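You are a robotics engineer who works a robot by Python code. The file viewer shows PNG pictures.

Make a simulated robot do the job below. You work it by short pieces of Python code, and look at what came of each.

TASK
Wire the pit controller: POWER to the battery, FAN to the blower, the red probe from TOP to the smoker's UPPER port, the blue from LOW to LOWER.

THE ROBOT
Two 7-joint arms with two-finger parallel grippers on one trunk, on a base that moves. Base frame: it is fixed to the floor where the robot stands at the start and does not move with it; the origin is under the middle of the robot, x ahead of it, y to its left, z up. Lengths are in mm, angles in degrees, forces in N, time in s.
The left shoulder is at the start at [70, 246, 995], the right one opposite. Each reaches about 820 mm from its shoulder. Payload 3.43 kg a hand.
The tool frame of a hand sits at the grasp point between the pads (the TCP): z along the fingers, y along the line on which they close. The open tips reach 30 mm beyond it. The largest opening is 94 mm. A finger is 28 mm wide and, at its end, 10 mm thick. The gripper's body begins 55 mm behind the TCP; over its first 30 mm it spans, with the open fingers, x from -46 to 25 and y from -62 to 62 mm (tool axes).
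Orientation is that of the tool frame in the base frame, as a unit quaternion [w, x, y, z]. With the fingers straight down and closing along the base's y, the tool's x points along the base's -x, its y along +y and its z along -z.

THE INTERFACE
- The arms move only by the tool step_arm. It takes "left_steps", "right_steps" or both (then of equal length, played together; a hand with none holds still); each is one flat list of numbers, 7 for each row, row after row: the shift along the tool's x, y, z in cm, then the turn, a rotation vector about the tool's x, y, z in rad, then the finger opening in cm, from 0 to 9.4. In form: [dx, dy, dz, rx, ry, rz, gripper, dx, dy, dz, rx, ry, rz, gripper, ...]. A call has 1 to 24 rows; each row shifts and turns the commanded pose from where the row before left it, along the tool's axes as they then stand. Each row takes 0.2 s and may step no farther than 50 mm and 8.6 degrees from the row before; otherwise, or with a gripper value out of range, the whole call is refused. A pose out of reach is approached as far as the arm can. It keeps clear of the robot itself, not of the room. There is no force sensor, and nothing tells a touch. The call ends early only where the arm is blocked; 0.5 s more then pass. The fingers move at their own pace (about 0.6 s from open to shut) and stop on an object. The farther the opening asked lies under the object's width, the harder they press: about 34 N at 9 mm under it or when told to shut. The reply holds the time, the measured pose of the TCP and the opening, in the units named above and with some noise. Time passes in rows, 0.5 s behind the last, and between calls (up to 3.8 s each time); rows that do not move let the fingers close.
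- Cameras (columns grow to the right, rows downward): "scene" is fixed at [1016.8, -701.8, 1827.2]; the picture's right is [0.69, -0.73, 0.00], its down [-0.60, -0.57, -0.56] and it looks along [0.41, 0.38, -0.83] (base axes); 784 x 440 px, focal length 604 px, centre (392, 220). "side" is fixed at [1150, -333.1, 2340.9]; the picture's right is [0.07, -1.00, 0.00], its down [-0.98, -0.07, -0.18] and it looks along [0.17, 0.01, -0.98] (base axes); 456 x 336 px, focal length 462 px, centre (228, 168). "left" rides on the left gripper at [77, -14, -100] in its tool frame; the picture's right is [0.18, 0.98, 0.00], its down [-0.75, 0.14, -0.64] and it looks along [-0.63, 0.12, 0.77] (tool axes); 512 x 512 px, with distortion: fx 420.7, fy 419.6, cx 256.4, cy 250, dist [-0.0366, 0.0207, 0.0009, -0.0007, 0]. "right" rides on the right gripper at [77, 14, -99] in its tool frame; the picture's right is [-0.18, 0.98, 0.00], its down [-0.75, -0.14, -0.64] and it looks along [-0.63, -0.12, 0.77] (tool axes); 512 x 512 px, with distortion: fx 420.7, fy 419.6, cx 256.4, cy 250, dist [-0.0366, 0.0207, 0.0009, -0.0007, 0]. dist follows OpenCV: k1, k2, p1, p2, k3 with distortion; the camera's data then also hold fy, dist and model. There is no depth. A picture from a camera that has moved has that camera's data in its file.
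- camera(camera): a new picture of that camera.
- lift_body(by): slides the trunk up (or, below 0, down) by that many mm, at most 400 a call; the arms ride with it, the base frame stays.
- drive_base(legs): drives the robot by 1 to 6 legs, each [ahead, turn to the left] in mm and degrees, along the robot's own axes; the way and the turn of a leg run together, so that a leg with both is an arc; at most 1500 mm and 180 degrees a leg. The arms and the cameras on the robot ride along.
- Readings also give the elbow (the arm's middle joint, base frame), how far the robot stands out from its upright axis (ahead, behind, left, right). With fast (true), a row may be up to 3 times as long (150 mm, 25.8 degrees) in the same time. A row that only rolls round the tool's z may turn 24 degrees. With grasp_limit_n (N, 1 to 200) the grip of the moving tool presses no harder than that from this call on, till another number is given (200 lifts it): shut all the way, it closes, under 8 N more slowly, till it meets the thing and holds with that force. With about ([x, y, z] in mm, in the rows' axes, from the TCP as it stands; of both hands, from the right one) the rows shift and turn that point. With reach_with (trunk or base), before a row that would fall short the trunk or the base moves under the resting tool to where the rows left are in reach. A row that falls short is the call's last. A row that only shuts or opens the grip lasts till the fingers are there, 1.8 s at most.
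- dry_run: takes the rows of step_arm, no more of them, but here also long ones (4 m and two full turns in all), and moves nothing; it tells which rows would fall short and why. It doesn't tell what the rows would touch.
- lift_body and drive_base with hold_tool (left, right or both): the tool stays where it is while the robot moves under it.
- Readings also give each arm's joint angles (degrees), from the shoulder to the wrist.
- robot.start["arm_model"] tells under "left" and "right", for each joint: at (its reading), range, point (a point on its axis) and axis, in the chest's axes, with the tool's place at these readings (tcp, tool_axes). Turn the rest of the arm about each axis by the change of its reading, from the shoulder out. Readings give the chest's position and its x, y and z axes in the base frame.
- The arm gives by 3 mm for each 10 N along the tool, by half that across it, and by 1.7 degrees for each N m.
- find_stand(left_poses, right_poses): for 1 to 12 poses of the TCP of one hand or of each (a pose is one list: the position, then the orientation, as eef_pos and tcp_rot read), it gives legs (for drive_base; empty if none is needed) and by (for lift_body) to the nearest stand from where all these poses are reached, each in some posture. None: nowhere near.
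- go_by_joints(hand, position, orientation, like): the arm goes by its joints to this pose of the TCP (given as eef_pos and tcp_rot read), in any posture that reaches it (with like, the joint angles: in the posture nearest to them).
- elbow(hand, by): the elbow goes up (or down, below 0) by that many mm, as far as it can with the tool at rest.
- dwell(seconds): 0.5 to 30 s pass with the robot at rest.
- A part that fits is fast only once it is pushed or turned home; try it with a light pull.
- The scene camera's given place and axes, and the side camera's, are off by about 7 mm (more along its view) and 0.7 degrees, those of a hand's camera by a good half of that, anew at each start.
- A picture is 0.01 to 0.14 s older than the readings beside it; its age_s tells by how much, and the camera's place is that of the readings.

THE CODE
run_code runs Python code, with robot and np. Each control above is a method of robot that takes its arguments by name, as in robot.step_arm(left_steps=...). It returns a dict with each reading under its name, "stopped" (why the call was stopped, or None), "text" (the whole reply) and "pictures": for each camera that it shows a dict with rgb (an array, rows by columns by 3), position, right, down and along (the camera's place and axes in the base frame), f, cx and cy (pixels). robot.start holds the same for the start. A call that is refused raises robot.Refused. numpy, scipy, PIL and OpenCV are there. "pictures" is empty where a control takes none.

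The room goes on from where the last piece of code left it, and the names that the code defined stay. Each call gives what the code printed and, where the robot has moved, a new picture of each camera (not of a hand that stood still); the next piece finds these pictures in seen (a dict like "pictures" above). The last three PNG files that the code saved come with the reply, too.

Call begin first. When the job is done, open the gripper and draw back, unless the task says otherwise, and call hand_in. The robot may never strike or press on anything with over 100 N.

Request:
begin()

```text
The code runs in /workdir/runs/start0.
clock: 0.0
left_eef_pos: [534.7, 243.2, 1102.1]
left_tcp_rot: [0.0, 0.0, 1.0, 0.001]
left_opening: 94.0
left_joint angles: [159.1, 2.9, 4.5, 67.9, 32.0, -111.6, 39.4]
left_elbow: [200.5, 259.1, 1258.6]
right_eef_pos: [551.3, -201.0, 1079.1]
right_tcp_rot: [0.001, 0.0, 1.0, 0.0]
right_opening: 94.2
right_joint angles: [154.6, 2.2, 11.3, 66.0, 28.1, -108.6, 44.2]
right_elbow: [218.9, -250.2, 1241.7]
trunk travel left (down, up): [-575.0, 265.0]
robot x, y, heading: [3.1, -2.1, -0.0]
stands out: [612.0, 272.0, 309.0, 309.0]
chest position: [0.2, -0.2, 994.4]
chest axes: [[1.0, 0.0, -0.0002], [0.0, 1.0, 0.0], [0.0002, 0.0, 1.0]]
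at 0 s; pictures: scene, right, left, side
```

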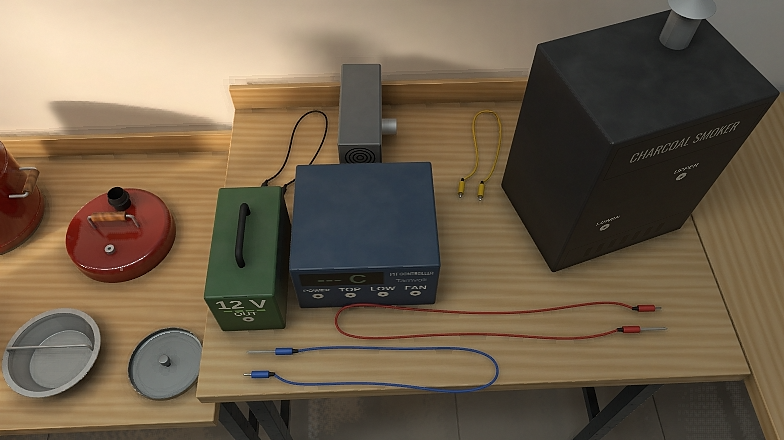

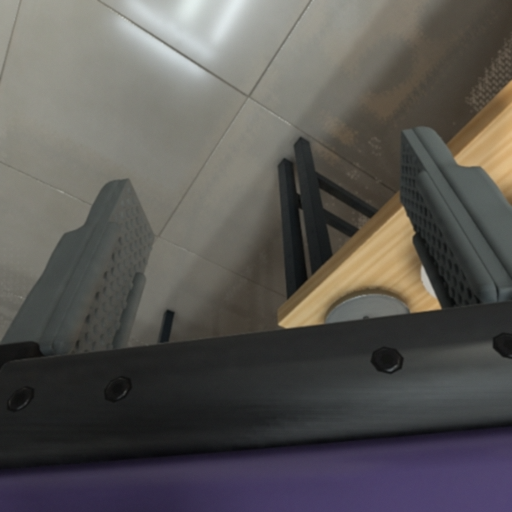

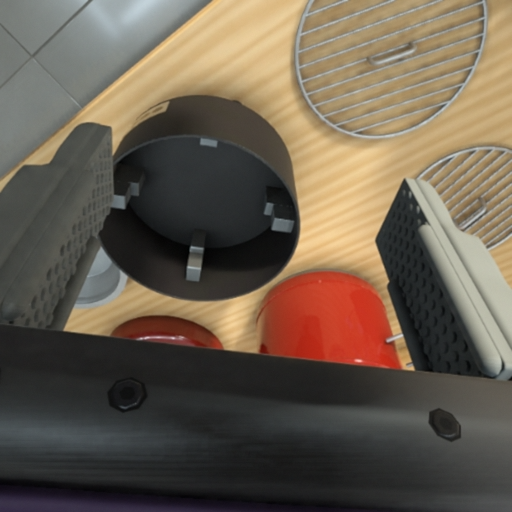

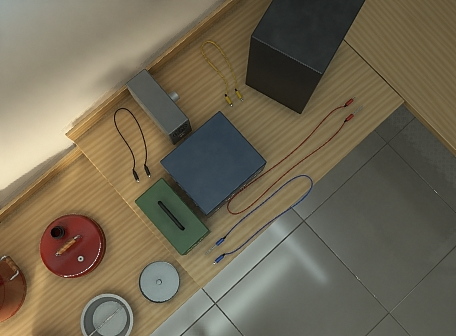

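```python
from PIL import Image
import cv2, json
st=robot.start
print(st.keys())
for k,v in st.items():
    if k not in ('pictures','text'): print(k,v)
for k,p in st['pictures'].items():
    print(k,{a:b for a,b in p.items() if a!='rgb'},p['rgb'].shape)
def crop(p,box,s,name):
    im=Image.fromarray(p['rgb'] if isinstance(p,dict) else p).crop(box)
    im=im.resize((int(im.width*s),int(im.height*s)),Image.BICUBIC); im.save(name)
crop(st['pictures']['scene'],(180,40,520,420),3.4,'a.png')
crop(st['pictures']['scene'],(440,40,784,420),3.4,'b.png')
crop(st['pictures']['side'],(60,0,420,300),3.6,'c.png')
```

```text
dict_keys(['stopped', 'text', 'clock', 'left_eef_pos', 'left_tcp_rot', 'left_opening', 'left_joint angles', 'left_elbow', 'right_eef_pos', 'right_tcp_rot', 'right_opening', 'right_joint angles', 'right_elbow', 'trunk travel left (down, up)', 'robot x, y, heading', 'stands out', 'chest position', 'chest axes', 'pictures', 'arm_model'])
stopped None
clock 0.0
left_eef_pos [534.7, 243.2, 1102.1]
left_tcp_rot [0.0, 0.0, 1.0, 0.001]
left_opening 94.0
left_joint angles [159.1, 2.9, 4.5, 67.9, 32.0, -111.6, 39.4]
left_elbow [200.5, 259.1, 1258.6]
right_eef_pos [551.3, -201.0, 1079.1]
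right_tcp_rot [0.001, 0.0, 1.0, 0.0]
right_opening 94.2
right_joint angles [154.6, 2.2, 11.3, 66.0, 28.1, -108.6, 44.2]
right_elbow [218.9, -250.2, 1241.7]
trunk travel left (down, up) [-575.0, 265.0]
robot x, y, heading [3.1, -2.1, -0.0]
stands out [612.0, 272.0, 309.0, 309.0]
chest position [0.2, -0.2, 994.4]
chest axes [[1.0, 0.0, -0.0002], [0.0, 1.0, 0.0], [0.0002, 0.0, 1.0]]
arm_model {'left': {'at': [159.12, 2.95, 4.52, 67.88, 31.98, -111.59, 39.41], 'range': [[-66.0, 170.0], [-23.0, 147.0], [-147.0, 147.0], [2.0, 144.0], [-164.0, 164.0], [-164.0, 164.0], [-172.0, 172.0]], 'point': [[69.9, 177.1, 0.1], [69.9, 246.3, 0.1], [100.8, 250.7, 81.1], [200.6, 258.8, 259.8], [306.8, 255.4, 292.2], [533.8, 243.2, 298.1], [533.8, 243.2, 243.1]], 'axis': [[0.0, -1.0, 0.0], [-0.9344, 0.0, 0.3563], [-0.3559, -0.0514, -0.9331], [0.0554, 0.9956, -0.0759], [-0.9982, 0.0536, -0.0259], [-0.5499, -0.669, 0.5], [-0.0002, -0.0001, 1.0]], 'slides': [False, False, False, False, False, False, False], 'tcp': [533.8, 243.2, 108.1], 'tool_axes': [[-1.0, 0.0001, -0.0002], [0.0001, 1.0, 0.0001], [0.0002, 0.0001, -1.0]]}, 'right': {'at': [154.58, 2.19, 11.26, 66.01, 28.07, -108.57, 44.18], 'range': [[-66.0, 170.0], [-23.0, 147.0], [-147.0, 147.0], [2.0, 144.0], [-164.0, 164.0], [-164.0, 164.0], [-172.0, 172.0]], 'point': [[69.9, -177.1, 0.1], [69.9, -246.3, 0.1], [107.1, -249.6, 78.5], [220.4, -251.6, 249.1], [326.9, -237.6, 277.4], [551.3, -200.6, 274.8], [551.3, -200.6, 219.8]], 'axis': [[0.0, -1.0, 0.0], [0.9033, 0.0, -0.4291], [0.4288, -0.0383, 0.9026], [-0.1602, 0.98, 0.1176], [0.9866, 0.1626, -0.0113], [0.6036, -0.6209, -0.5001], [0.0001, 0.0, -1.0]], 'slides': [False, False, False, False, False, False, False], 'tcp': [551.3, -200.6, 84.8], 'tool_axes': [[-1.0, 0.0, -0.0001], [0.0, 1.0, 0.0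], [0.0001, 0.0, -1.0]]}}
scene {'position': array([1016.8, -701.8, 1827.2]), 'right': array([ 0.6878, -0.7259,  0.    ]), 'down': array([-0.6022, -0.5706, -0.5584]), 'along': array([ 0.4053,  0.384 , -0.8296]), 'f': 604.4, 'cx': 392.0, 'cy': 220.0, 'age_s': 0.064} (440, 784, 3)
right {'position': array([ 473.7, -185.5, 1179.5]), 'right': array([0.1832, 0.9831, 0.0019]), 'down': array([ 0.7525, -0.1415,  0.6432]), 'along': array([ 0.6326, -0.1163, -0.7657]), 'f': 420.7, 'cx': 256.4, 'cy': 250.0, 'fy': 419.6, 'dist': array([-0.0366,  0.0207,  0.0009, -0.0007,  0.    ]), 'model': 'radial', 'age_s': 0.043} (512, 512, 3)
left {'position': array([ 456.7,  227.7, 1201.7]), 'right': array([-1.843e-01,  9.828e-01,  1.000e-04]), 'down': array([0.7536, 0.1412, 0.6419]), 'along': array([ 0.631 ,  0.1185, -0.7668]), 'f': 420.7, 'cx': 256.4, 'cy': 250.0, 'fy': 419.6, 'dist': array([-0.0366,  0.0207,  0.0009, -0.0007,  0.    ]), 'model': 'radial', 'age_s': 0.03} (512, 512, 3)
side {'position': array([1150. , -333.1, 2340.9]), 'right': array([ 0.0667, -0.9978,  0.    ]), 'down': array([-0.9823, -0.0657, -0.1752]), 'along': array([ 0.1748,  0.0117, -0.9845]), 'f': 461.6, 'cx': 228.0, 'cy': 168.0, 'age_s': 0.094} (336, 456, 3)
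at 0 s; pictures: a.png, b.png, c.png
```

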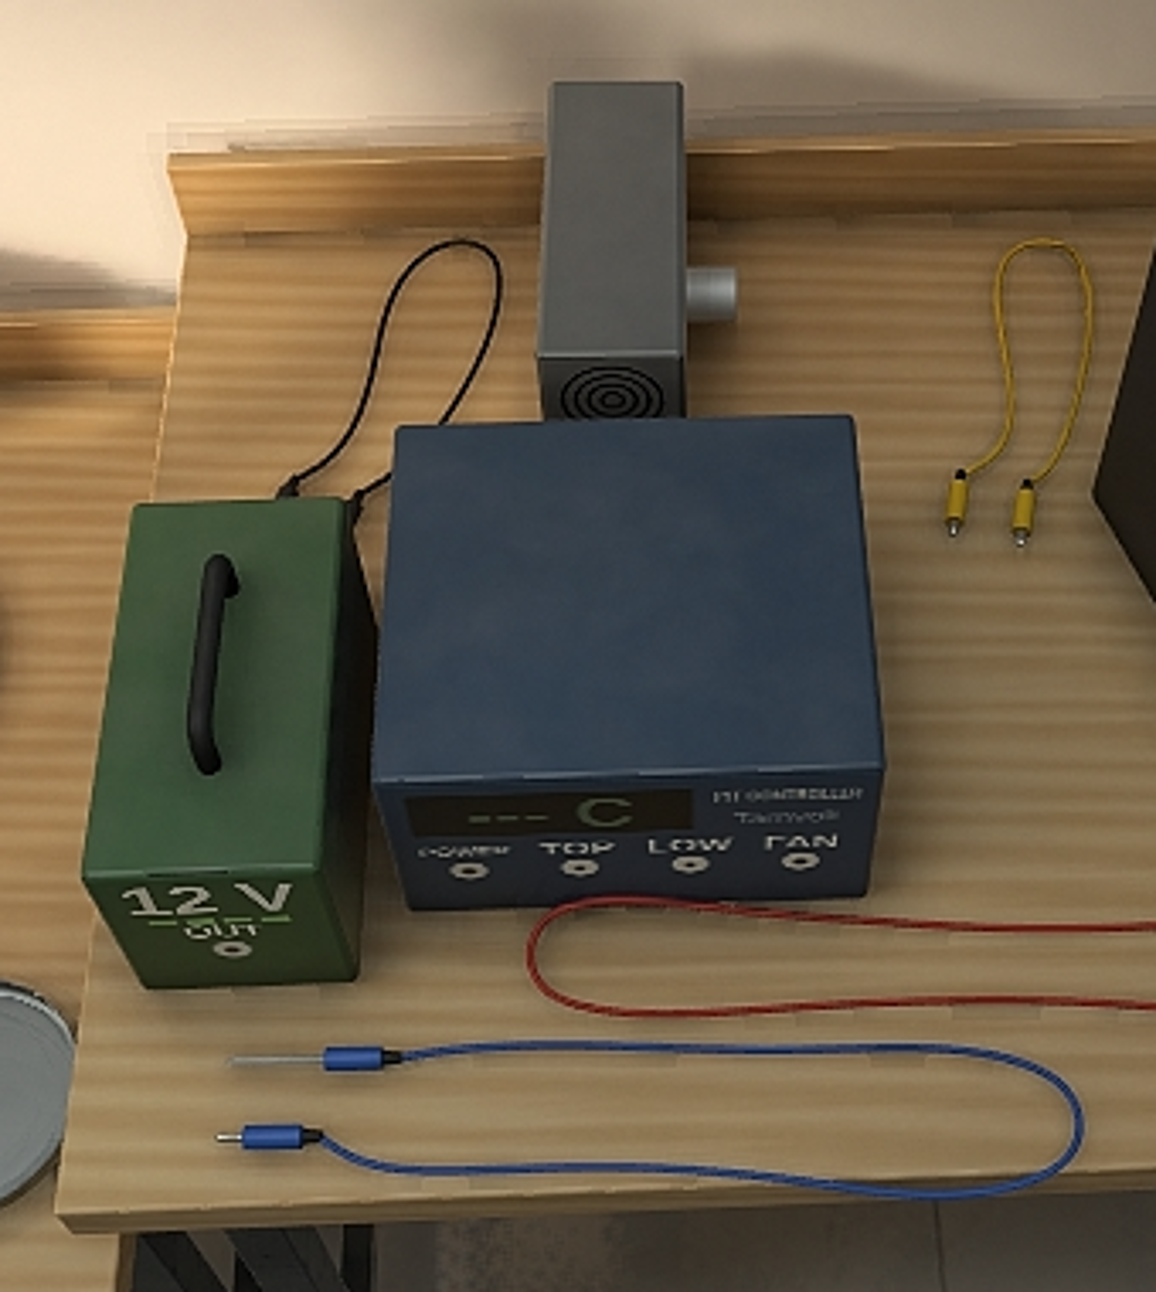

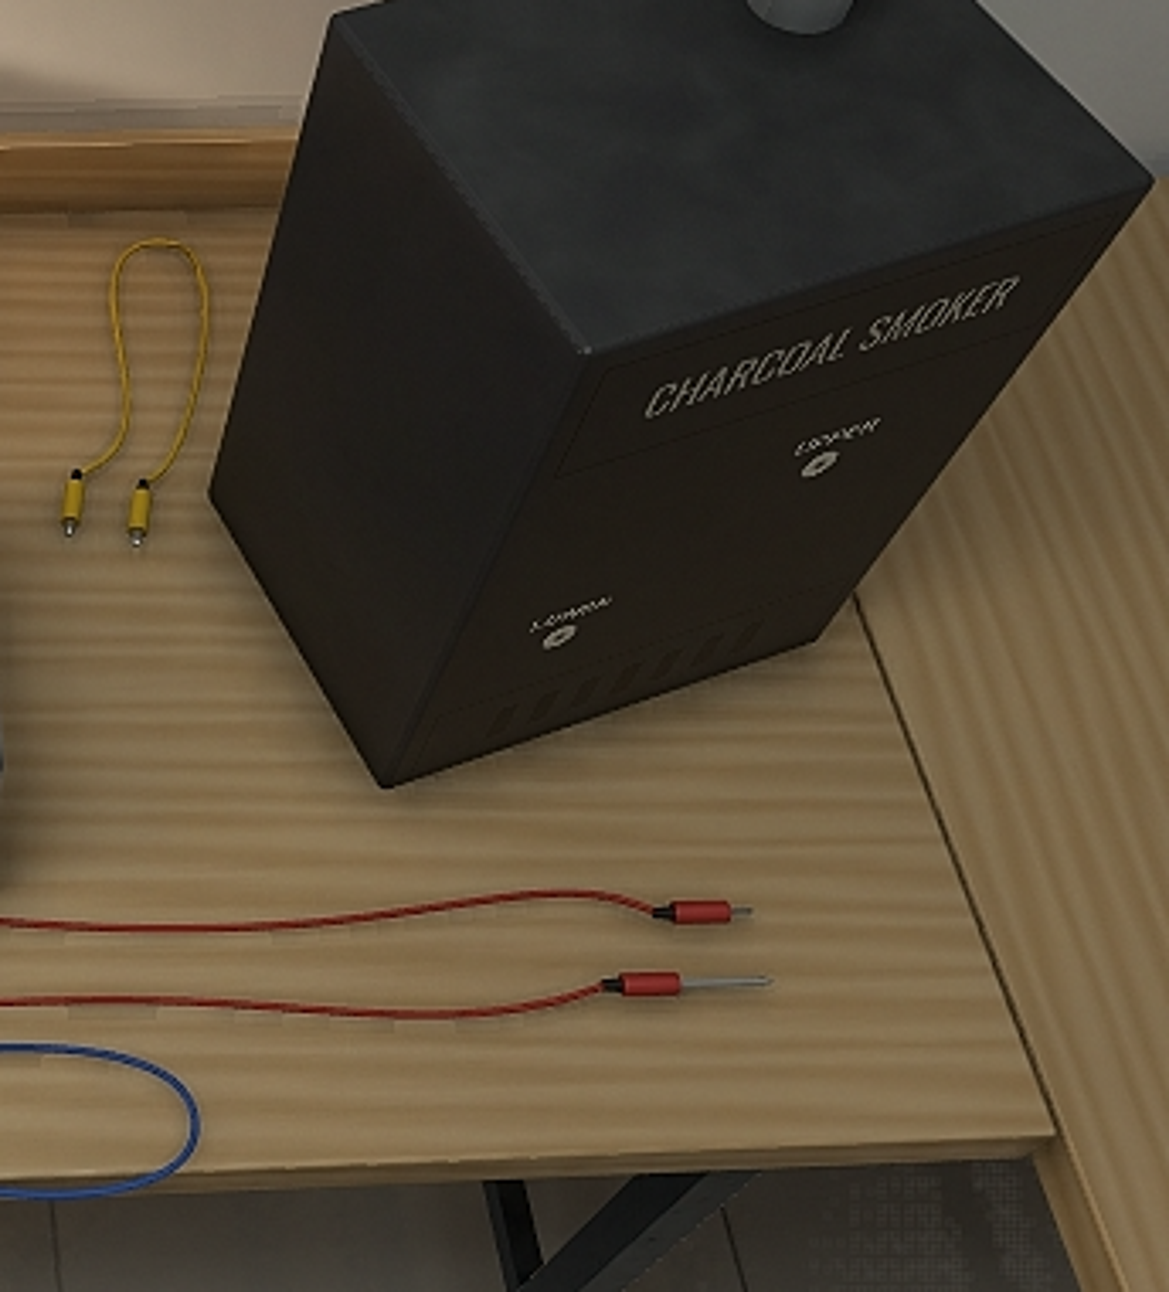

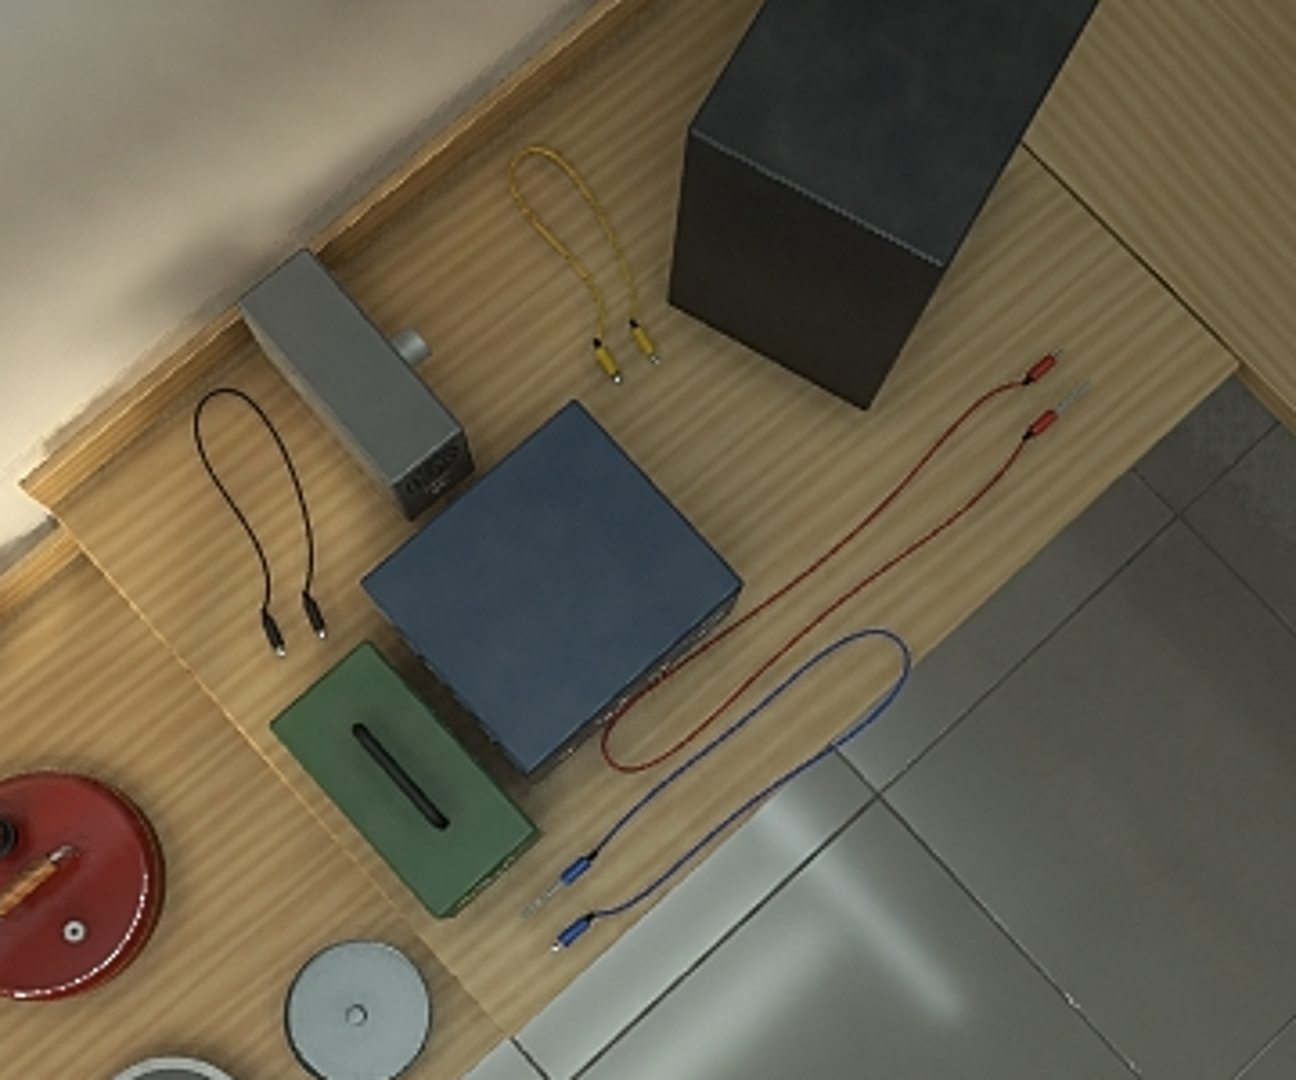

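```python
from scipy.spatial.transform import Rotation as Rot
def ray(p,uv):
    u,v=uv
    if 'dist' in p:
        K=np.array([[p['f'],0,p['cx']],[0,p['fy'],p['cy']],[0,0,1]])
        x,y=cv2.undistortPoints(np.array([[[u,v]]],float),K,np.array(p['dist']))[0,0]
    else: x,y=(u-p['cx'])/p['f'],(v-p['cy'])/p['f']
    d=p['along']+x*p['right']+y*p['down']
    return np.array(p['position'],float),d/np.linalg.norm(d)
def tri(*obs):
    A=np.zeros((3,3));b=np.zeros(3);rs=[ray(p,uv) for p,uv in obs]
    for o,d in rs:
        M=np.eye(3)-np.outer(d,d);A+=M;b+=M@o
    X=np.linalg.solve(A,b)
    return X,[round(float(np.linalg.norm(np.cross(X-o,d))),1) for o,d in rs]
def onz(p,uv,z):
    o,d=ray(p,uv);return o+d*(z-o[2])/d[2]
def onplane(p,uv,P,n):
    o,d=ray(p,uv);return o+d*np.dot(P-o,n)/np.dot(d,n)
def proj(p,X):
    d=np.asarray(X,float)-p['position'];c=np.array([d@p['right'],d@p['down'],d@p['along']]).T
    if 'dist' in p:
        K=np.array([[p['f'],0,p['cx']],[0,p['fy'],p['cy']],[0,0,1]])
        return cv2.projectPoints(c.reshape(-1,3),np.zeros(3),np.zeros(3),K,np.array(p['dist']))[0].reshape(-1,2).squeeze()
    return np.array([p['cx']+p['f']*c[...,0]/c[...,2],p['cy']+p['f']*c[...,1]/c[...,2]]).T
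np.set_printoptions(precision=1,suppress=True,linewidth=160)
S0=st['pictures']['scene'];D0=st['pictures']['side']
A=lambda x,y:(180+x/3.4-.5,40+y/3.4-.5)
B=lambda x,y:(440+x/3.4-.5,40+y/3.4-.5)
C=lambda x,y:(60+x/3.6-.5,y/3.6-.5)
pts={'ctl FL':(A(374,780),C(527,774)),'ctl FR':(A(885,768),C(742,583)),'ctl BR':(A(852,415),C(574,400)),'ctl BL':(A(397,427),C(361,581)),
'bat FL':(A(83,877),C(444,917)),'bat FR':(A(318,869),C(537,833)),'bat BR':(A(340,498),C(366,642)),'bat BL':(A(135,505),C(271,724)),
'blw FL':(A(538,356),C(393,486)),'blw FR':(A(684,354),C(461,427)),'blw BR':(A(682,83),C(305,249)),'blw BL':(A(550,84),C(239,301)),
'smk FL top':(B(587,351),C(941,265)),'smk BL top':(B(334,17),C(692,129)),'smk FL bot':(B(385,788),C(867,409)),'smk BL bot':(B(209,495),C(669,301)),
'yel1':(A(957,498),C(607,361)),'yel2':(A(1024,508),C(643,340)),
'blue probe':(A(354,1058),C(575,870)),'blue plug':(A(273,1137),C(573,933)),
'red plug':(B(702,912),C(1042,368)),'red probe':(B(650,984),C(1043,423)),
'tab FR':(B(1055,1135),C(1240,366)),'tab FL':(A(56,1212),C(512,1037)),'tab BL':(A(188,235),C(52,517))}
W={}
for k,(a,b) in pts.items():
    X,e=tri((S0,a),(D0,b));W[k]=X;print(k,X,e)
```

```text
ctl FL [1247.  -261.5  990.9] [0.9, 0.9]
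ctl FR [1417.8 -427.7  984.7] [0.4, 0.4]
ctl BR [1564.3 -277.5  990.2] [0.5, 0.5]
ctl BL [1395.3 -112.1  992.1] [2.3, 2.3]
bat FL [1126.4 -203.1  988.2] [3.5, 3.5]
bat FR [1201.  -272.8  981.1] [0.6, 0.6]
bat BR [1346.7 -120.1  984.2] [1.4, 1.4]
bat BL [1272.4  -48.6  985.4] [2.7, 2.7]
blw FL [1477.5 -131.9  994.9] [1.6, 1.6]
blw FR [1534.2 -184.1  990.1] [0.8, 0.8]
blw BR [1682.   -38.7  994.3] [0.1, 0.1]
blw BL [1627.8   13.2  997.9] [3.0, 3.0]
smk FL top [1617.4 -543.6 1205.4] [0.4, 0.4]
smk BL top [1705.4 -357.2 1212.2] [1.3, 1.3]
smk FL bot [1616.2 -543.8  850.5] [1.3, 1.3]
smk BL bot [1707.7 -353.3  853. ] [1.9, 1.9]
yel1 [1642.3 -300.   863.9] [0.8, 0.8]
yel2 [1666.  -331.9  860.6] [0.9, 0.9]
blue probe [1174.1 -302.6  854.7] [2.2, 2.2]
blue plug [1119.9 -304.9  855.5] [1.7, 1.7]
red plug [1667.5 -706.1  851.1] [0.2, 0.2]
red probe [1614.2 -708.   850.4] [0.6, 0.6]
tab FR [1685.2 -894.5  842.7] [0.4, 0.4]
tab FL [1026.6 -258.1  854.4] [3.1, 3.1]
tab BL [1460.9  192.3  869.2] [0.8, 0.8]
at 0 s; pictures: none, as the robot has not moved
```

```python
TH=np.radians(45.8)
RT=Rot.from_euler('z',TH).as_matrix()   # table frame -> base
T2B=lambda p:RT@np.asarray(p,float)
B2T=lambda p:RT.T@np.asarray(p,float)
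for k,X in W.items(): print(k,B2T(X))
def show(r):
    print({k:r[k] for k in r if k not in('text','pictures','chest axes')})
r=robot.drive_base(legs=[[0,-44.2]]);show(r)
```

```text
ctl FL [  681.9 -1076.3   990.9]
ctl FR [  681.8 -1314.6   984.7]
ctl BR [  891.7 -1314.9   990.2]
ctl BL [  892.4 -1078.5   992.1]
bat FL [ 639.7 -949.1  988.2]
bat FR [  641.7 -1051.2   981.1]
bat BR [  852.8 -1049.2   984.2]
bat BL [ 852.3 -946.1  985.4]
blw FL [  935.5 -1151.2   994.9]
blw FR [  937.6 -1228.2   990.1]
blw BR [ 1144.8 -1232.8   994.3]
blw BL [ 1144.3 -1157.8   997.9]
smk FL top [  737.8 -1538.5  1205.4]
smk BL top [  932.9 -1471.7  1212.2]
smk FL bot [  736.9 -1537.8   850.5]
smk BL bot [  937.3 -1470.6   853. ]
yel1 [  929.9 -1386.5   863.9]
yel2 [  923.5 -1425.8   860.6]
blue probe [  601.6 -1052.7   854.7]
blue plug [  562.2 -1015.5   855.5]
red plug [  656.3 -1687.7   851.1]
red probe [  617.8 -1650.8   850.4]
tab FR [  533.6 -1831.7   842.7]
tab FL [ 530.6 -915.9  854.4]
tab BL [1156.3 -913.3  869.2]
{'stopped': None, 'clock': 2.6, 'left_eef_pos': [553.9, -194.2, 1102.9], 'left_tcp_rot': [0.0, 0.373, 0.928, 0.0], 'left_opening': 94.0, 'left_joint angles': [159.1, 2.9, 4.5, 67.9, 32.0, -111.6, 39.4], 'left_elbow': [324.5, 46.5, 1255.6], 'right_eef_pos': [259.0, -527.2, 1078.8], 'right_tcp_rot': [0.0, 0.373, 0.928, 0.0], 'right_opening': 94.2, 'right_joint angles': [154.6, 2.2, 11.2, 66.1, 28.1, -108.5, 44.1], 'right_elbow': [-18.2, -334.0, 1244.3], 'trunk travel left (down, up)': [-575.0, 265.0], 'robot x, y, heading': [-2.0, 1.6, -44.0], 'stands out': [611.0, 272.0, 310.0, 309.0], 'chest position': [0.4, -0.0, 994.4]}
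at 3 s; pictures: scene, right, left, side
```

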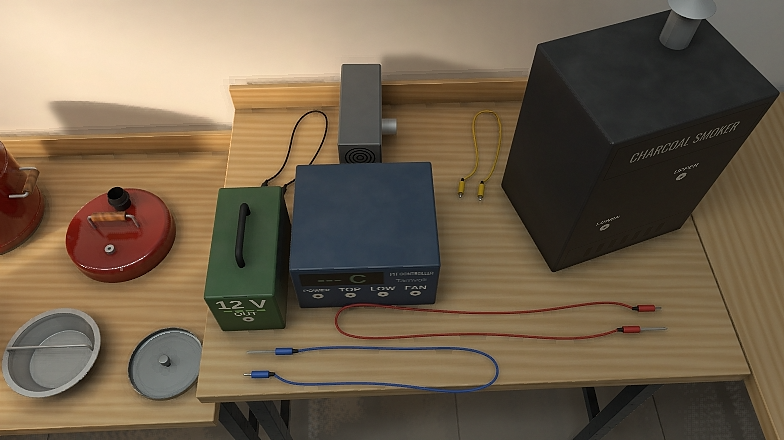

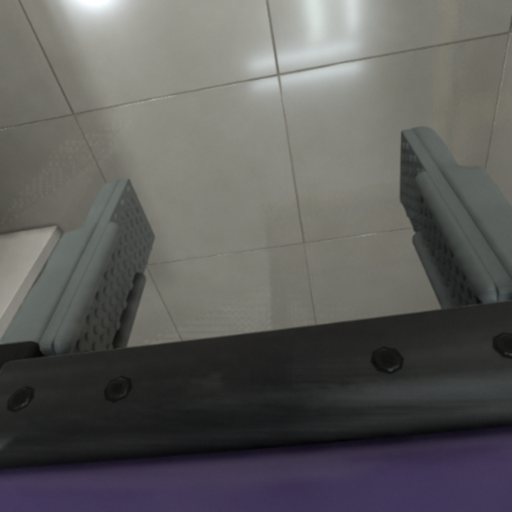

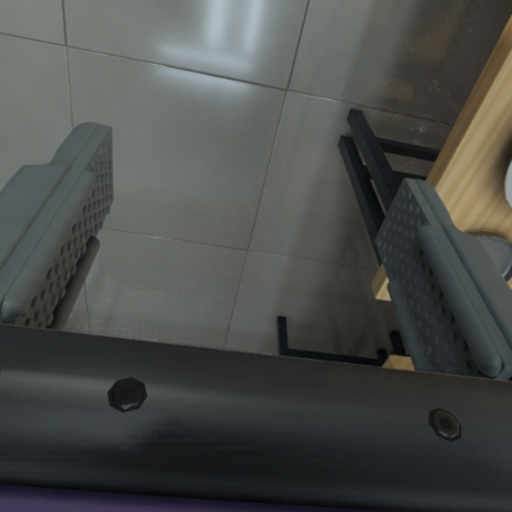

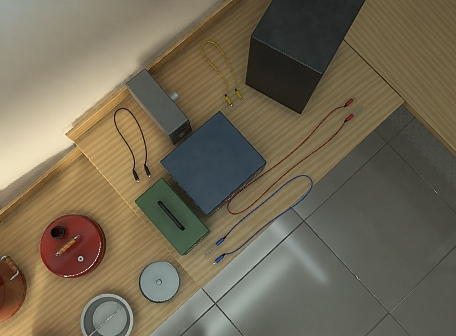

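```python
p=seen['right']
for z in (0,400,750,900):
    print(z,[B2T(onz(p,uv,z)) for uv in [(58,227),(0,234),(0,340)]])
print([B2T(onz(p,uv,0)) for uv in [(256,0),(256,320),(150,340)]])
p=seen['left']
print([B2T(onz(p,uv,0)) for uv in [(283,318),(355,113),(345,138)]],B2T(onz(p,(385,365),850)),B2T(onz(p,(375,295),800)))
r=robot.drive_base(legs=[[400,0]]);show(r)
```

```text
0 [array([-1028.6, -1214.7,     0. ]), array([-1249.9, -1205.8,     0. ]), array([-1593.9, -1758.5,     0. ])]
400 [array([-741.8, -963.6,  400. ]), array([-888. , -957.7,  400. ]), array([-1115.3, -1322.9,   400. ])]
750 [array([-490.8, -743.8,  750. ]), array([-571.3, -740.6,  750. ]), array([-696.5, -941.7,  750. ])]
900 [array([-383.2, -649.7,  900. ]), array([-435.6, -647.6,  900. ]), array([-517.1, -778.4,  900. ])]
[array([-218.1, -653. ,    0. ]), array([ -432.3, -1824.8,     0. ]), array([ -922.8, -1875.2,     0. ])]
[array([  608. , -1793.8,     0. ]), array([ 607.7, -869.4,    0. ]), array([ 603.9, -950.5,    0. ])] [ 507.  -918.8  850. ] [ 470.  -833.3  800. ]
{'stopped': None, 'clock': 5.2, 'left_eef_pos': [841.8, -474.0, 1103.0], 'left_tcp_rot': [0.0, 0.373, 0.928, 0.0], 'left_opening': 94.0, 'left_joint angles': [159.1, 2.9, 4.5, 67.9, 32.0, -111.6, 39.4], 'left_elbow': [615.3, -230.6, 1255.1], 'right_eef_pos': [547.3, -805.8, 1079.5], 'right_tcp_rot': [0.0, 0.374, 0.927, 0.0], 'right_opening': 94.2, 'right_joint angles': [154.6, 2.2, 11.2, 66.1, 28.1, -108.6, 44.2], 'right_elbow': [275.7, -611.6, 1244.4], 'trunk travel left (down, up)': [-575.0, 265.0], 'robot x, y, heading': [289.7, -279.4, -43.8], 'stands out': [610.0, 272.0, 309.0, 309.0], 'chest position': [289.4, -277.7, 994.8]}
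at 5 s; pictures: scene, right, left, side
```

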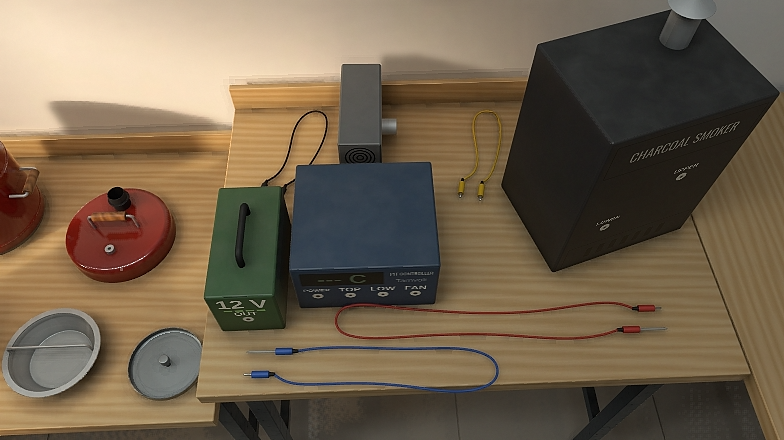

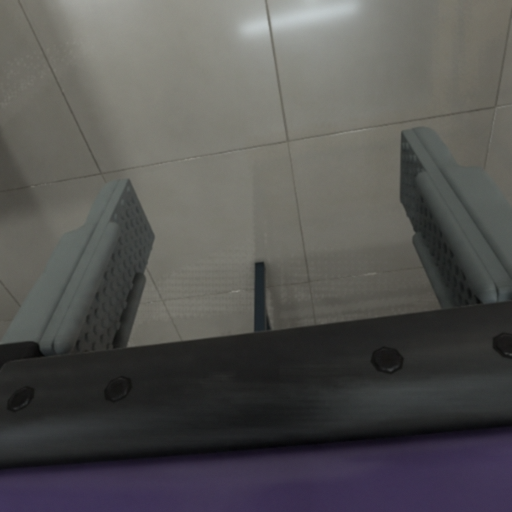

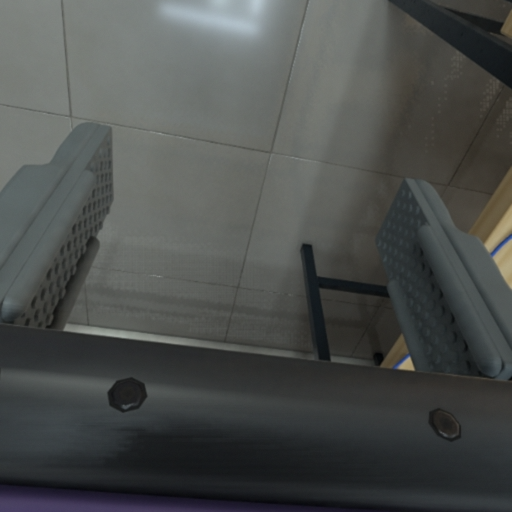

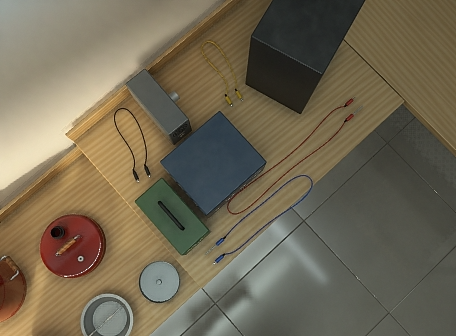

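```python
r=robot.drive_base(legs=[[0,4.5],[760,0],[0,85.1]]);show(r)
print(B2T([*r['robot x, y, heading'][:2],0]))
```

```text
{'stopped': None, 'clock': 13.7, 'left_eef_pos': [1073.0, -207.7, 1101.5], 'left_tcp_rot': [0.0, -0.392, 0.92, 0.0], 'left_opening': 94.0, 'left_joint angles': [159.2, 2.9, 4.5, 68.1, 31.9, -111.4, 39.4], 'left_elbow': [835.0, -437.0, 1254.7], 'right_eef_pos': [1405.5, -501.8, 1080.5], 'right_tcp_rot': [0.0, -0.392, 0.92, 0.0], 'right_opening': 94.2, 'right_joint angles': [154.7, 2.2, 11.2, 66.1, 28.1, -108.6, 44.1], 'right_elbow': [1210.7, -776.4, 1246.0], 'trunk travel left (down, up)': [-575.0, 265.0], 'robot x, y, heading': [879.8, -761.4, 45.9], 'stands out': [611.0, 272.0, 309.0, 309.0], 'chest position': [879.1, -761.6, 994.5]}
[   67.5 -1161.6     0. ]
at 14 s; pictures: scene, right, left, side
```

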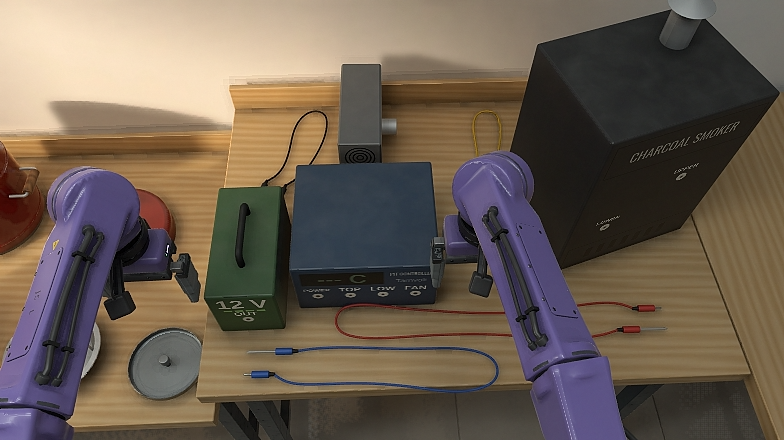

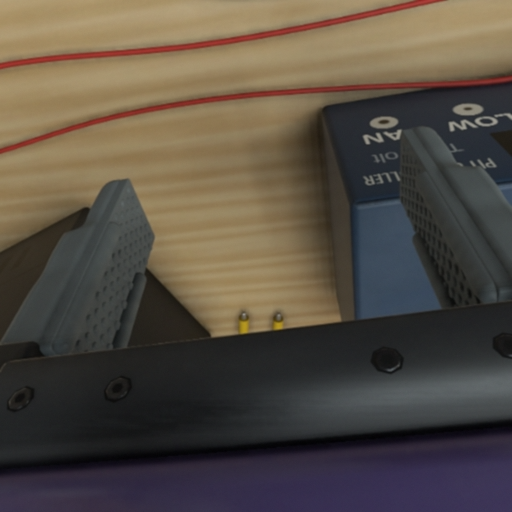

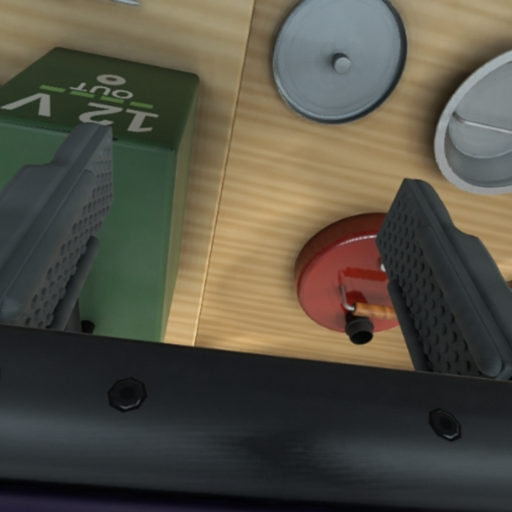

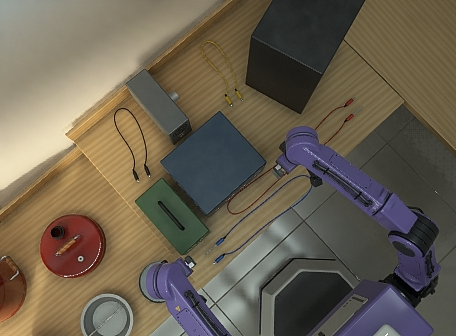

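```python
LAST={'r':r}
def upd(r):
    LAST['r']=r;return r
def q2R(q): return Rot.from_quat([q[1],q[2],q[3],q[0]]).as_matrix()
def R2q(R):
    q=Rot.from_matrix(R).as_quat();return [float(q[3]),float(q[0]),float(q[1]),float(q[2])]
def pose(h,r=None):
    r=r or LAST['r'];return B2T(r[h+'_eef_pos']),RT.T@q2R(r[h+'_tcp_rot'])
def Rz(a): return Rot.from_euler('z',a,degrees=True).as_matrix()
def Ry(a): return Rot.from_euler('y',a,degrees=True).as_matrix()
def Rx(a): return Rot.from_euler('x',a,degrees=True).as_matrix()
RD=np.diag([-1.,1,-1])
def ori(yaw=0,tilt=0,roll=0): return Rz(yaw)@Rx(roll)@Ry(-tilt)@RD
def ypr(R):
    a=Rot.from_matrix(R@RD).as_euler('ZXY',degrees=True);return np.array([a[0],-a[2],a[1]])
def TP(p):
    q=dict(p)
    for k in('position','right','down','along'): q[k]=B2T(p[k])
    return q
GRIP={'left':9.4,'right':9.4}
CMD={h:pose(h) for h in GRIP}
def mkrows(P0,R0,way,g,step=35,ang=7):
    rows=[]
    for P1,R1 in way:
        P1=np.asarray(P1,float)
        rv=Rot.from_matrix(R0.T@R1).as_rotvec()
        n=max(1,int(np.ceil(max(np.linalg.norm(P1-P0)/step,np.degrees(np.linalg.norm(rv))/ang)-1e-6)))
        Rc=R0
        for i in range(n):
            rows.append([*(Rc.T@(P1-P0)/n/10),*(rv/n),g]);Rc=Rc@Rot.from_rotvec(rv/n).as_matrix()
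        P0,R0=P1,R1
    return rows
def flat(rows): return [float(x) for r_ in rows for x in r_]
def st_(h):
    P,R=pose(h);r=LAST['r']
    print(h,'P',P,'ypr',ypr(R),'err',P-CMD[h][0],'open',r[h+'_opening'],'J',r[h+'_joint angles'],'chest',r['chest position'][2],'t',r['clock'],'stopped',r['stopped'])
def path(h,way,g=None,step=35,ang=7,quiet=False,**kw):
    if g is not None: GRIP[h]=g
    rows=mkrows(*CMD[h],way,GRIP[h],step,ang)
    for i in range(0,len(rows),24):
        r=upd(robot.step_arm(**{h+'_steps':flat(rows[i:i+24])},**kw))
        if r['stopped']:
            print('STOPPED',r['text']);CMD[h]=pose(h);st_(h);raise RuntimeError('stopped')
    CMD[h]=(np.asarray(way[-1][0],float),way[-1][1])
    if not quiet: st_(h)
    return r
def move(h,P,R=None,**kw): return path(h,[(P,CMD[h][1] if R is None else R)],**kw)
def rel(h,d,**kw): return move(h,CMD[h][0]+np.asarray(d,float),**kw)
def dry(h,way):
    rows=mkrows(*CMD[h],way,GRIP[h],400,90)
    r=robot.dry_run(**{h+'_steps':flat(rows)});print(r['text'])
def cam(c):
    r=robot.camera(camera=c);return TP(r['pictures'][c])
def save(p,name,box=None,s=2,rot=True):
    im=Image.fromarray(p['rgb'])
    if box: im=im.crop(box)
    im=im.resize((int(im.width*s),int(im.height*s)),Image.BICUBIC)
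    if rot: im=im.rotate(180)
    im.save(name)
S0t=TP(S0);D0t=TP(D0)
print(onz(TP(seen['side']),(310,257),300))
for h in GRIP: st_(h)
dry('right',[([850,-1260,1120],ori(0,-10))])
dry('right',[([880,-1230,1120],ori(0,0))])
dry('right',[([900,-1200,1120],ori(0,0))])
```

```text
[  303.  -1301.8   300. ]
left P [ 599.2 -914.  1101.5] ypr [ 0.4 -0.   0. ] err [0. 0. 0.] open 94.0 J [159.2, 2.9, 4.5, 68.1, 31.9, -111.4, 39.4] chest 994.5 t 13.7 stopped None
right P [  620.1 -1357.5  1080.5] ypr [ 0.4 -0.   0. ] err [0. 0. 0.] open 94.2 J [154.7, 2.2, 11.2, 66.1, 28.1, -108.6, 44.1] chest 994.5 t 13.7 stopped None
right hand would fall short: row 1 (row 1: the arm is stretched; short by 184.0 mm and 8.0 degrees; no clear posture reaches the last pose from here; it does with the base 300.0 mm ahead and 0.0 to the left; with reach_with the robot looks for a place from which the rows are in reach)
right hand would fall short: row 1 (row 1: the arm is stretched; short by 213.0 mm and 0.0 degrees; no clear posture reaches the last pose from here; it does with the base 300.0 mm ahead and 0.0 to the left; with reach_with the robot looks for a place from which the rows are in reach)
right hand would fall short: row 1 (row 1: the arm is stretched; short by 242.0 mm and 0.0 degrees; no clear posture reaches the last pose from here; it does with the base 300.0 mm ahead and 0.0 to the left and the trunk moved by 150.0; with reach_with the robot looks for a place from which the rows are in reach)
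at 14 s; pictures: scene, side
```

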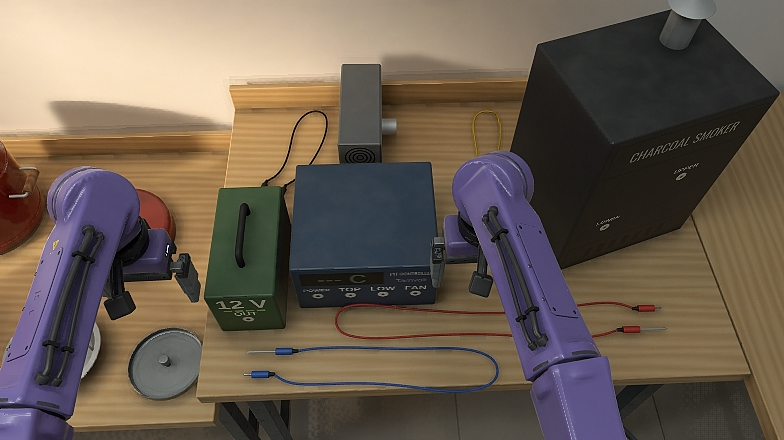

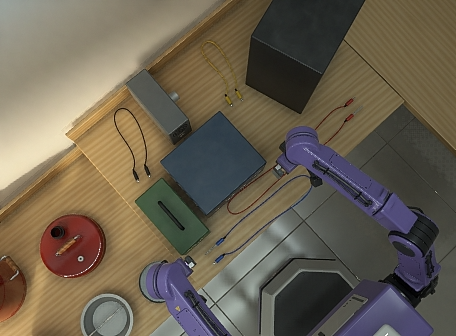

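```python
def sync():
    for h in GRIP: CMD[h]=pose(h)
def base():
    x,y,a=LAST['r']['robot x, y, heading'];p=B2T([x,y,0]);return np.array([p[0],p[1],a-45.8])
upd(robot.lift_body(by=80))
upd(robot.drive_base(legs=[[200,0]]));sync();print(base(),LAST['r']['stopped'])
for h in GRIP: st_(h)
dry('right',[([850,-1260,1140],ori(0,-10))])
dry('right',[([880,-1230,1140],ori(0,0))])
dry('right',[([880,-1300,1100],ori(45,0))])
```

```text
[  269.9 -1159.6     0.5] None
left P [ 797.7 -911.7 1183. ] ypr [ 0.4  0.1 -0. ] err [0. 0. 0.] open 94.0 J [159.2, 2.9, 4.5, 68.0, 32.0, -111.5, 39.4] chest 1075.7 t 17.1 stopped None
right P [  817.9 -1356.6  1160.6] ypr [ 0.5  0.1 -0. ] err [0. 0. 0.] open 94.2 J [154.7, 2.2, 11.2, 66.1, 28.1, -108.5, 44.1] chest 1075.7 t 17.1 stopped None
every row is in reach
every row is in reach
every row is in reach
at 17 s; pictures: scene, right, left, side
```

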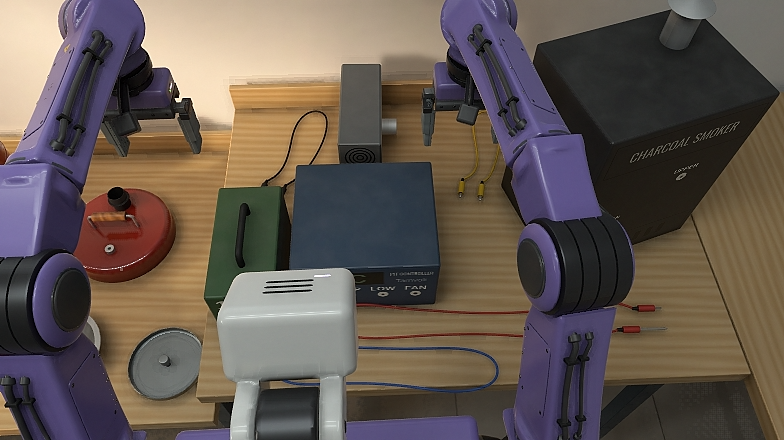

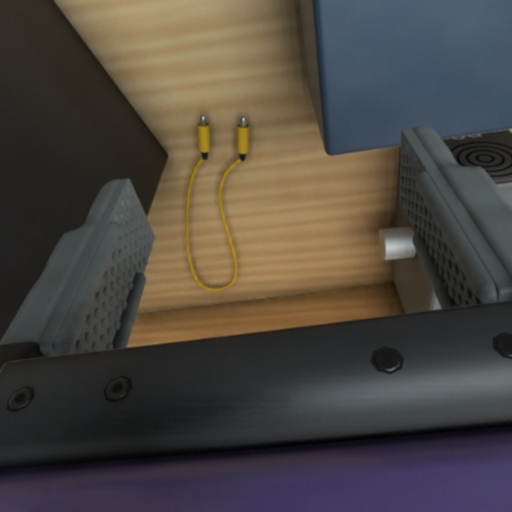

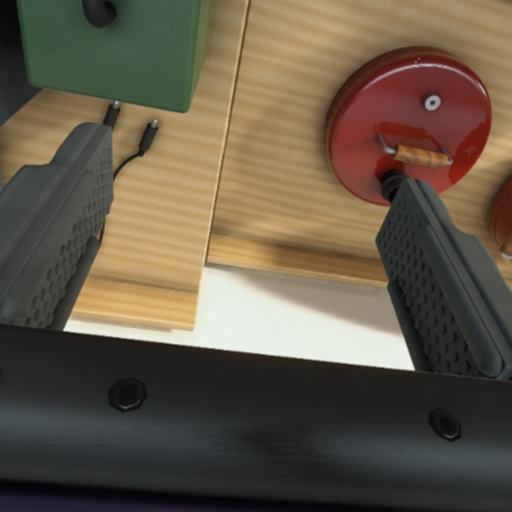

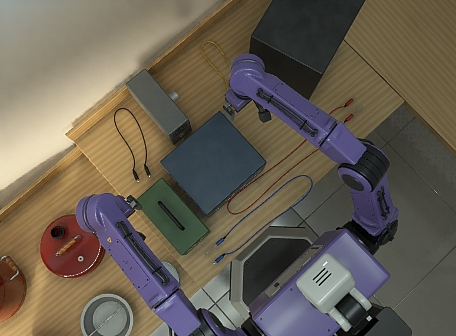

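```python
PICS={}
PICS['r0']=TP(seen['right']);PICS['l0']=TP(seen['left'])
way=[([890,-1260,1130],ori(30,0)),([915,-1235,1075],ori(50,0))]
dry('right',way)
path('right',way)
p=cam('right');PICS['r1']=p;save(p,'a.png',s=2.2)
```

```text
right hand would fall short: row 2 (row 2: the arm is stretched; short by 19.0 mm and 6.0 degrees; the last pose is in reach with the trunk moved by 50.0 mm; with reach_with the robot looks for a place from which the rows are in reach)
right P [  909.1 -1241.8  1091.4] ypr [43.7  0.2  0. ] err [-5.9 -6.8 16.4] open 94.2 J [117.4, -12.1, 20.0, 14.0, 33.9, -129.2, 20.2] chest 1072.6 t 18.9 stopped None
at 19 s; pictures: scene, right, side, a.png
```

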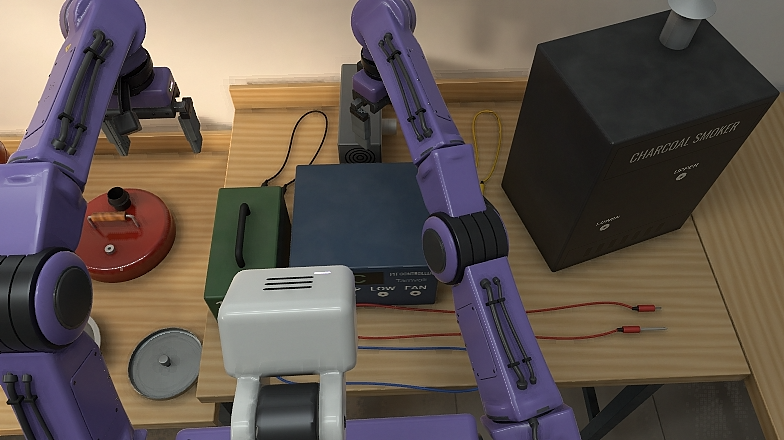

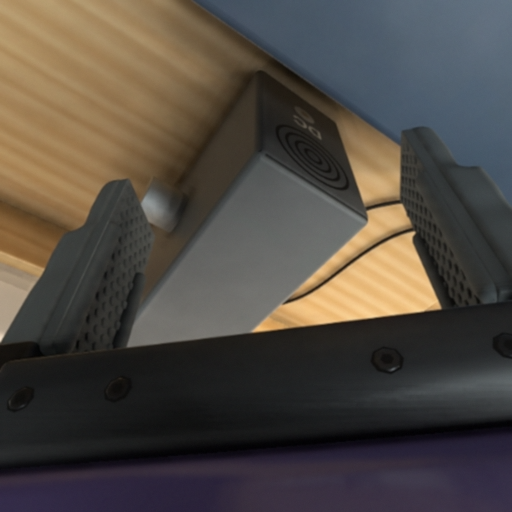

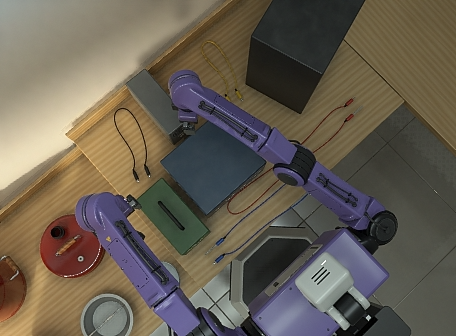

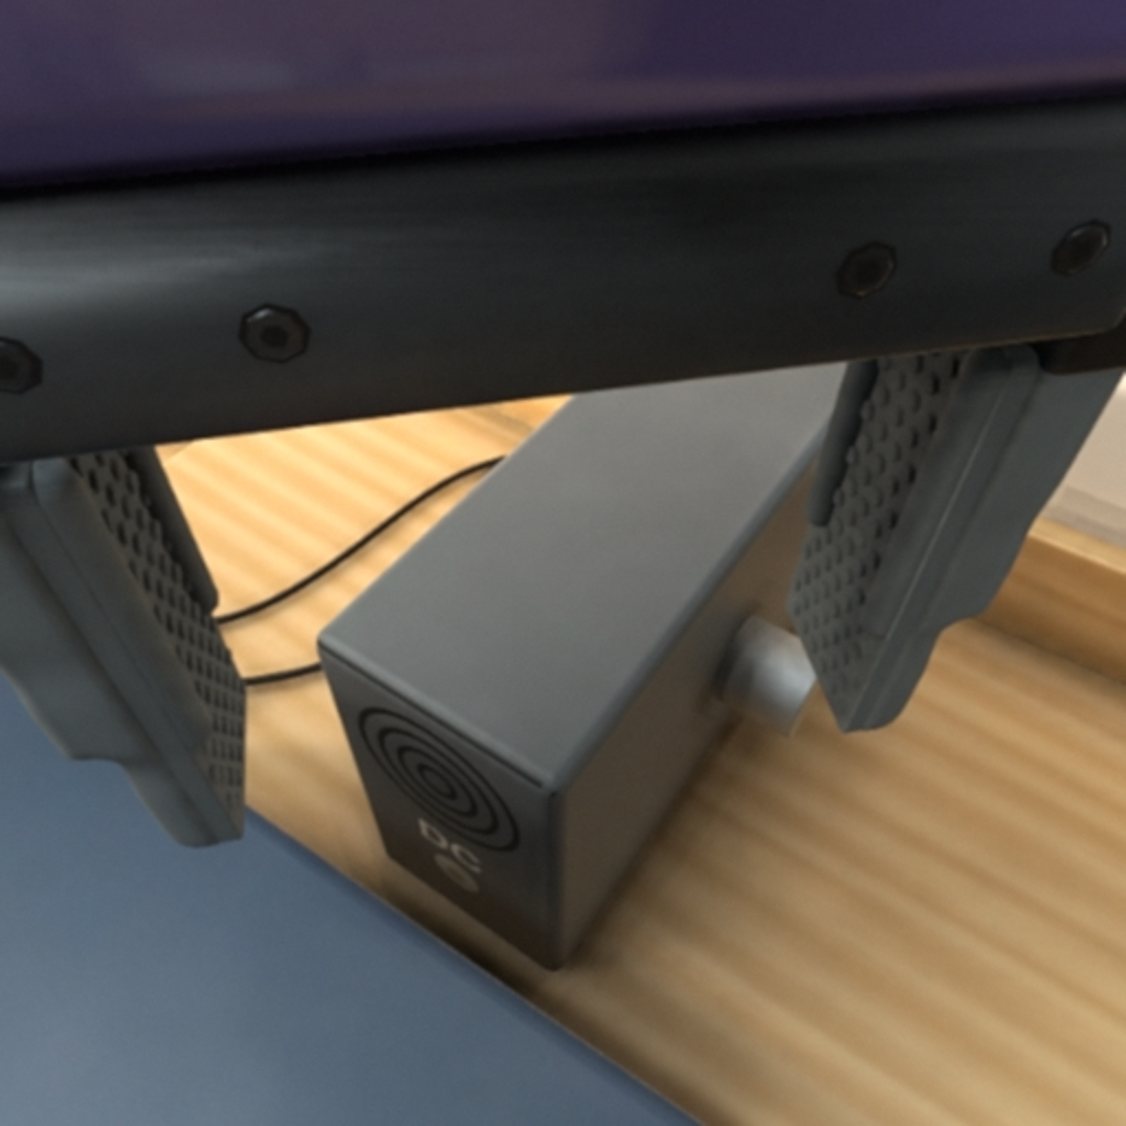

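```python
import time
CMD['right']=(np.array([915,-1235,1075.]),ori(50,0))
r=path('right',[([800,-1330,1150],ori(0,0))])
def plen(p,uvs,z):
    X=np.array([onz(p,uv,z) for uv in uvs]);return np.linalg.norm(np.diff(X,axis=0),axis=1).sum(),X[0],X[-1]
yel=[(204,159),(198,164),(192,177),(189,198),(187,230),(189,256),(194,273),(202,286),(212,290),(223,289),(233,282),(236,270),(234,252),(227,230),(222,208),(221,190),(226,174),(235,165),(242,160)]
print('yellow',plen(PICS['r0'],yel,852))
blk=[C(*x) for x in [(267,603),(269,580),(261,548),(240,515),(215,480),(199,445),(196,420),(203,399),(222,390),(243,397),(266,421),(289,460),(305,505),(312,550),(308,590)]]
print('black',plen(D0t,blk,858))
yl=[C(*x) for x in [(597,340),(603,318),(597,292),(575,263),(540,228),(515,193),(511,172),(520,154),(538,149),(560,160),(590,195),(615,240),(631,285),(633,320)]]
print('yellow side',plen(D0t,yl,858))
for n,uv in dict(POWER=A(469,871),TOP=A(580,867),LOW=A(690,864),FAN=A(800,861)).items(): print(n,onplane(S0t,uv,np.array([682,0,0]),np.array([1,0,0])))
print('OUT',onplane(S0t,A(232,949),np.array([641,0,0]),np.array([1,0,0])))
n=np.array([.948,.318,0])
for k,uv in dict(LOWER=B(559,636),UPPER=B(819,464)).items(): print(k,onplane(S0t,uv,np.array([737,-1538,0]),n))
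print('DC',onplane(PICS['r1'],(304,115),np.array([936,0,0]),np.array([1,0,0])))
print([onz(D0t,C(*x),860) for x in [(281,654),(273,632),(323,636),(315,613)]])
print([onz(PICS['l0'],x,856) for x in [(156,119),(148,139),(117,102),(110,118)]])
print([onz(PICS['r0'],x,856) for x in [(203,116),(204,139),(243,117),(243,141)]])
```

```text
right P [  784.  -1326.2  1167.8] ypr [-6.6  0.3  0.2] err [-16.    3.8  17.8] open 94.2 J [162.9, -3.7, 8.4, 74.7, 34.8, -106.1, 49.7] chest 1073.9 t 21.1 stopped None
yellow (np.float64(444.46228854268077), array([  942.3, -1434.4,   852. ]), array([  950.7, -1394.6,   852. ]))
black (np.float64(453.35821726747884), array([  967.6, -1006.4,   858. ]), array([  951.9, -1041.8,   858. ]))
yellow side (np.float64(435.86038101782117), array([  953. , -1395.5,   858. ]), array([  945. , -1433.5,   858. ]))
POWER [  682.  -1109.7   894.1]
TOP [  682.  -1165.7   894. ]
LOW [  682.  -1221.3   892.9]
FAN [  682.  -1277.1   891.7]
OUT [ 641.  -995.6  900.3]
LOWER [  759.2 -1604.2   961.9]
UPPER [  795.7 -1712.9  1049.9]
DC [  936.  -1177.5   853.8]
[array([ 922.8, -985.9,  860. ]), array([ 943. , -993.4,  860. ]), array([  910. , -1024.6,   860. ]), array([  930.9, -1032.9,   860. ])]
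[array([ 914.6, -997.9,  856. ]), array([  939.2, -1005.4,   856. ]), array([  903.6, -1038.1,   856. ]), array([  922.5, -1045.6,   856. ])]
[array([  894.1, -1422.5,   856. ]), array([  918.2, -1427.7,   856. ]), array([  902.2, -1383.7,   856. ]), array([  927.5, -1388.7,   856. ])]
at 21 s; pictures: scene, right, side
```

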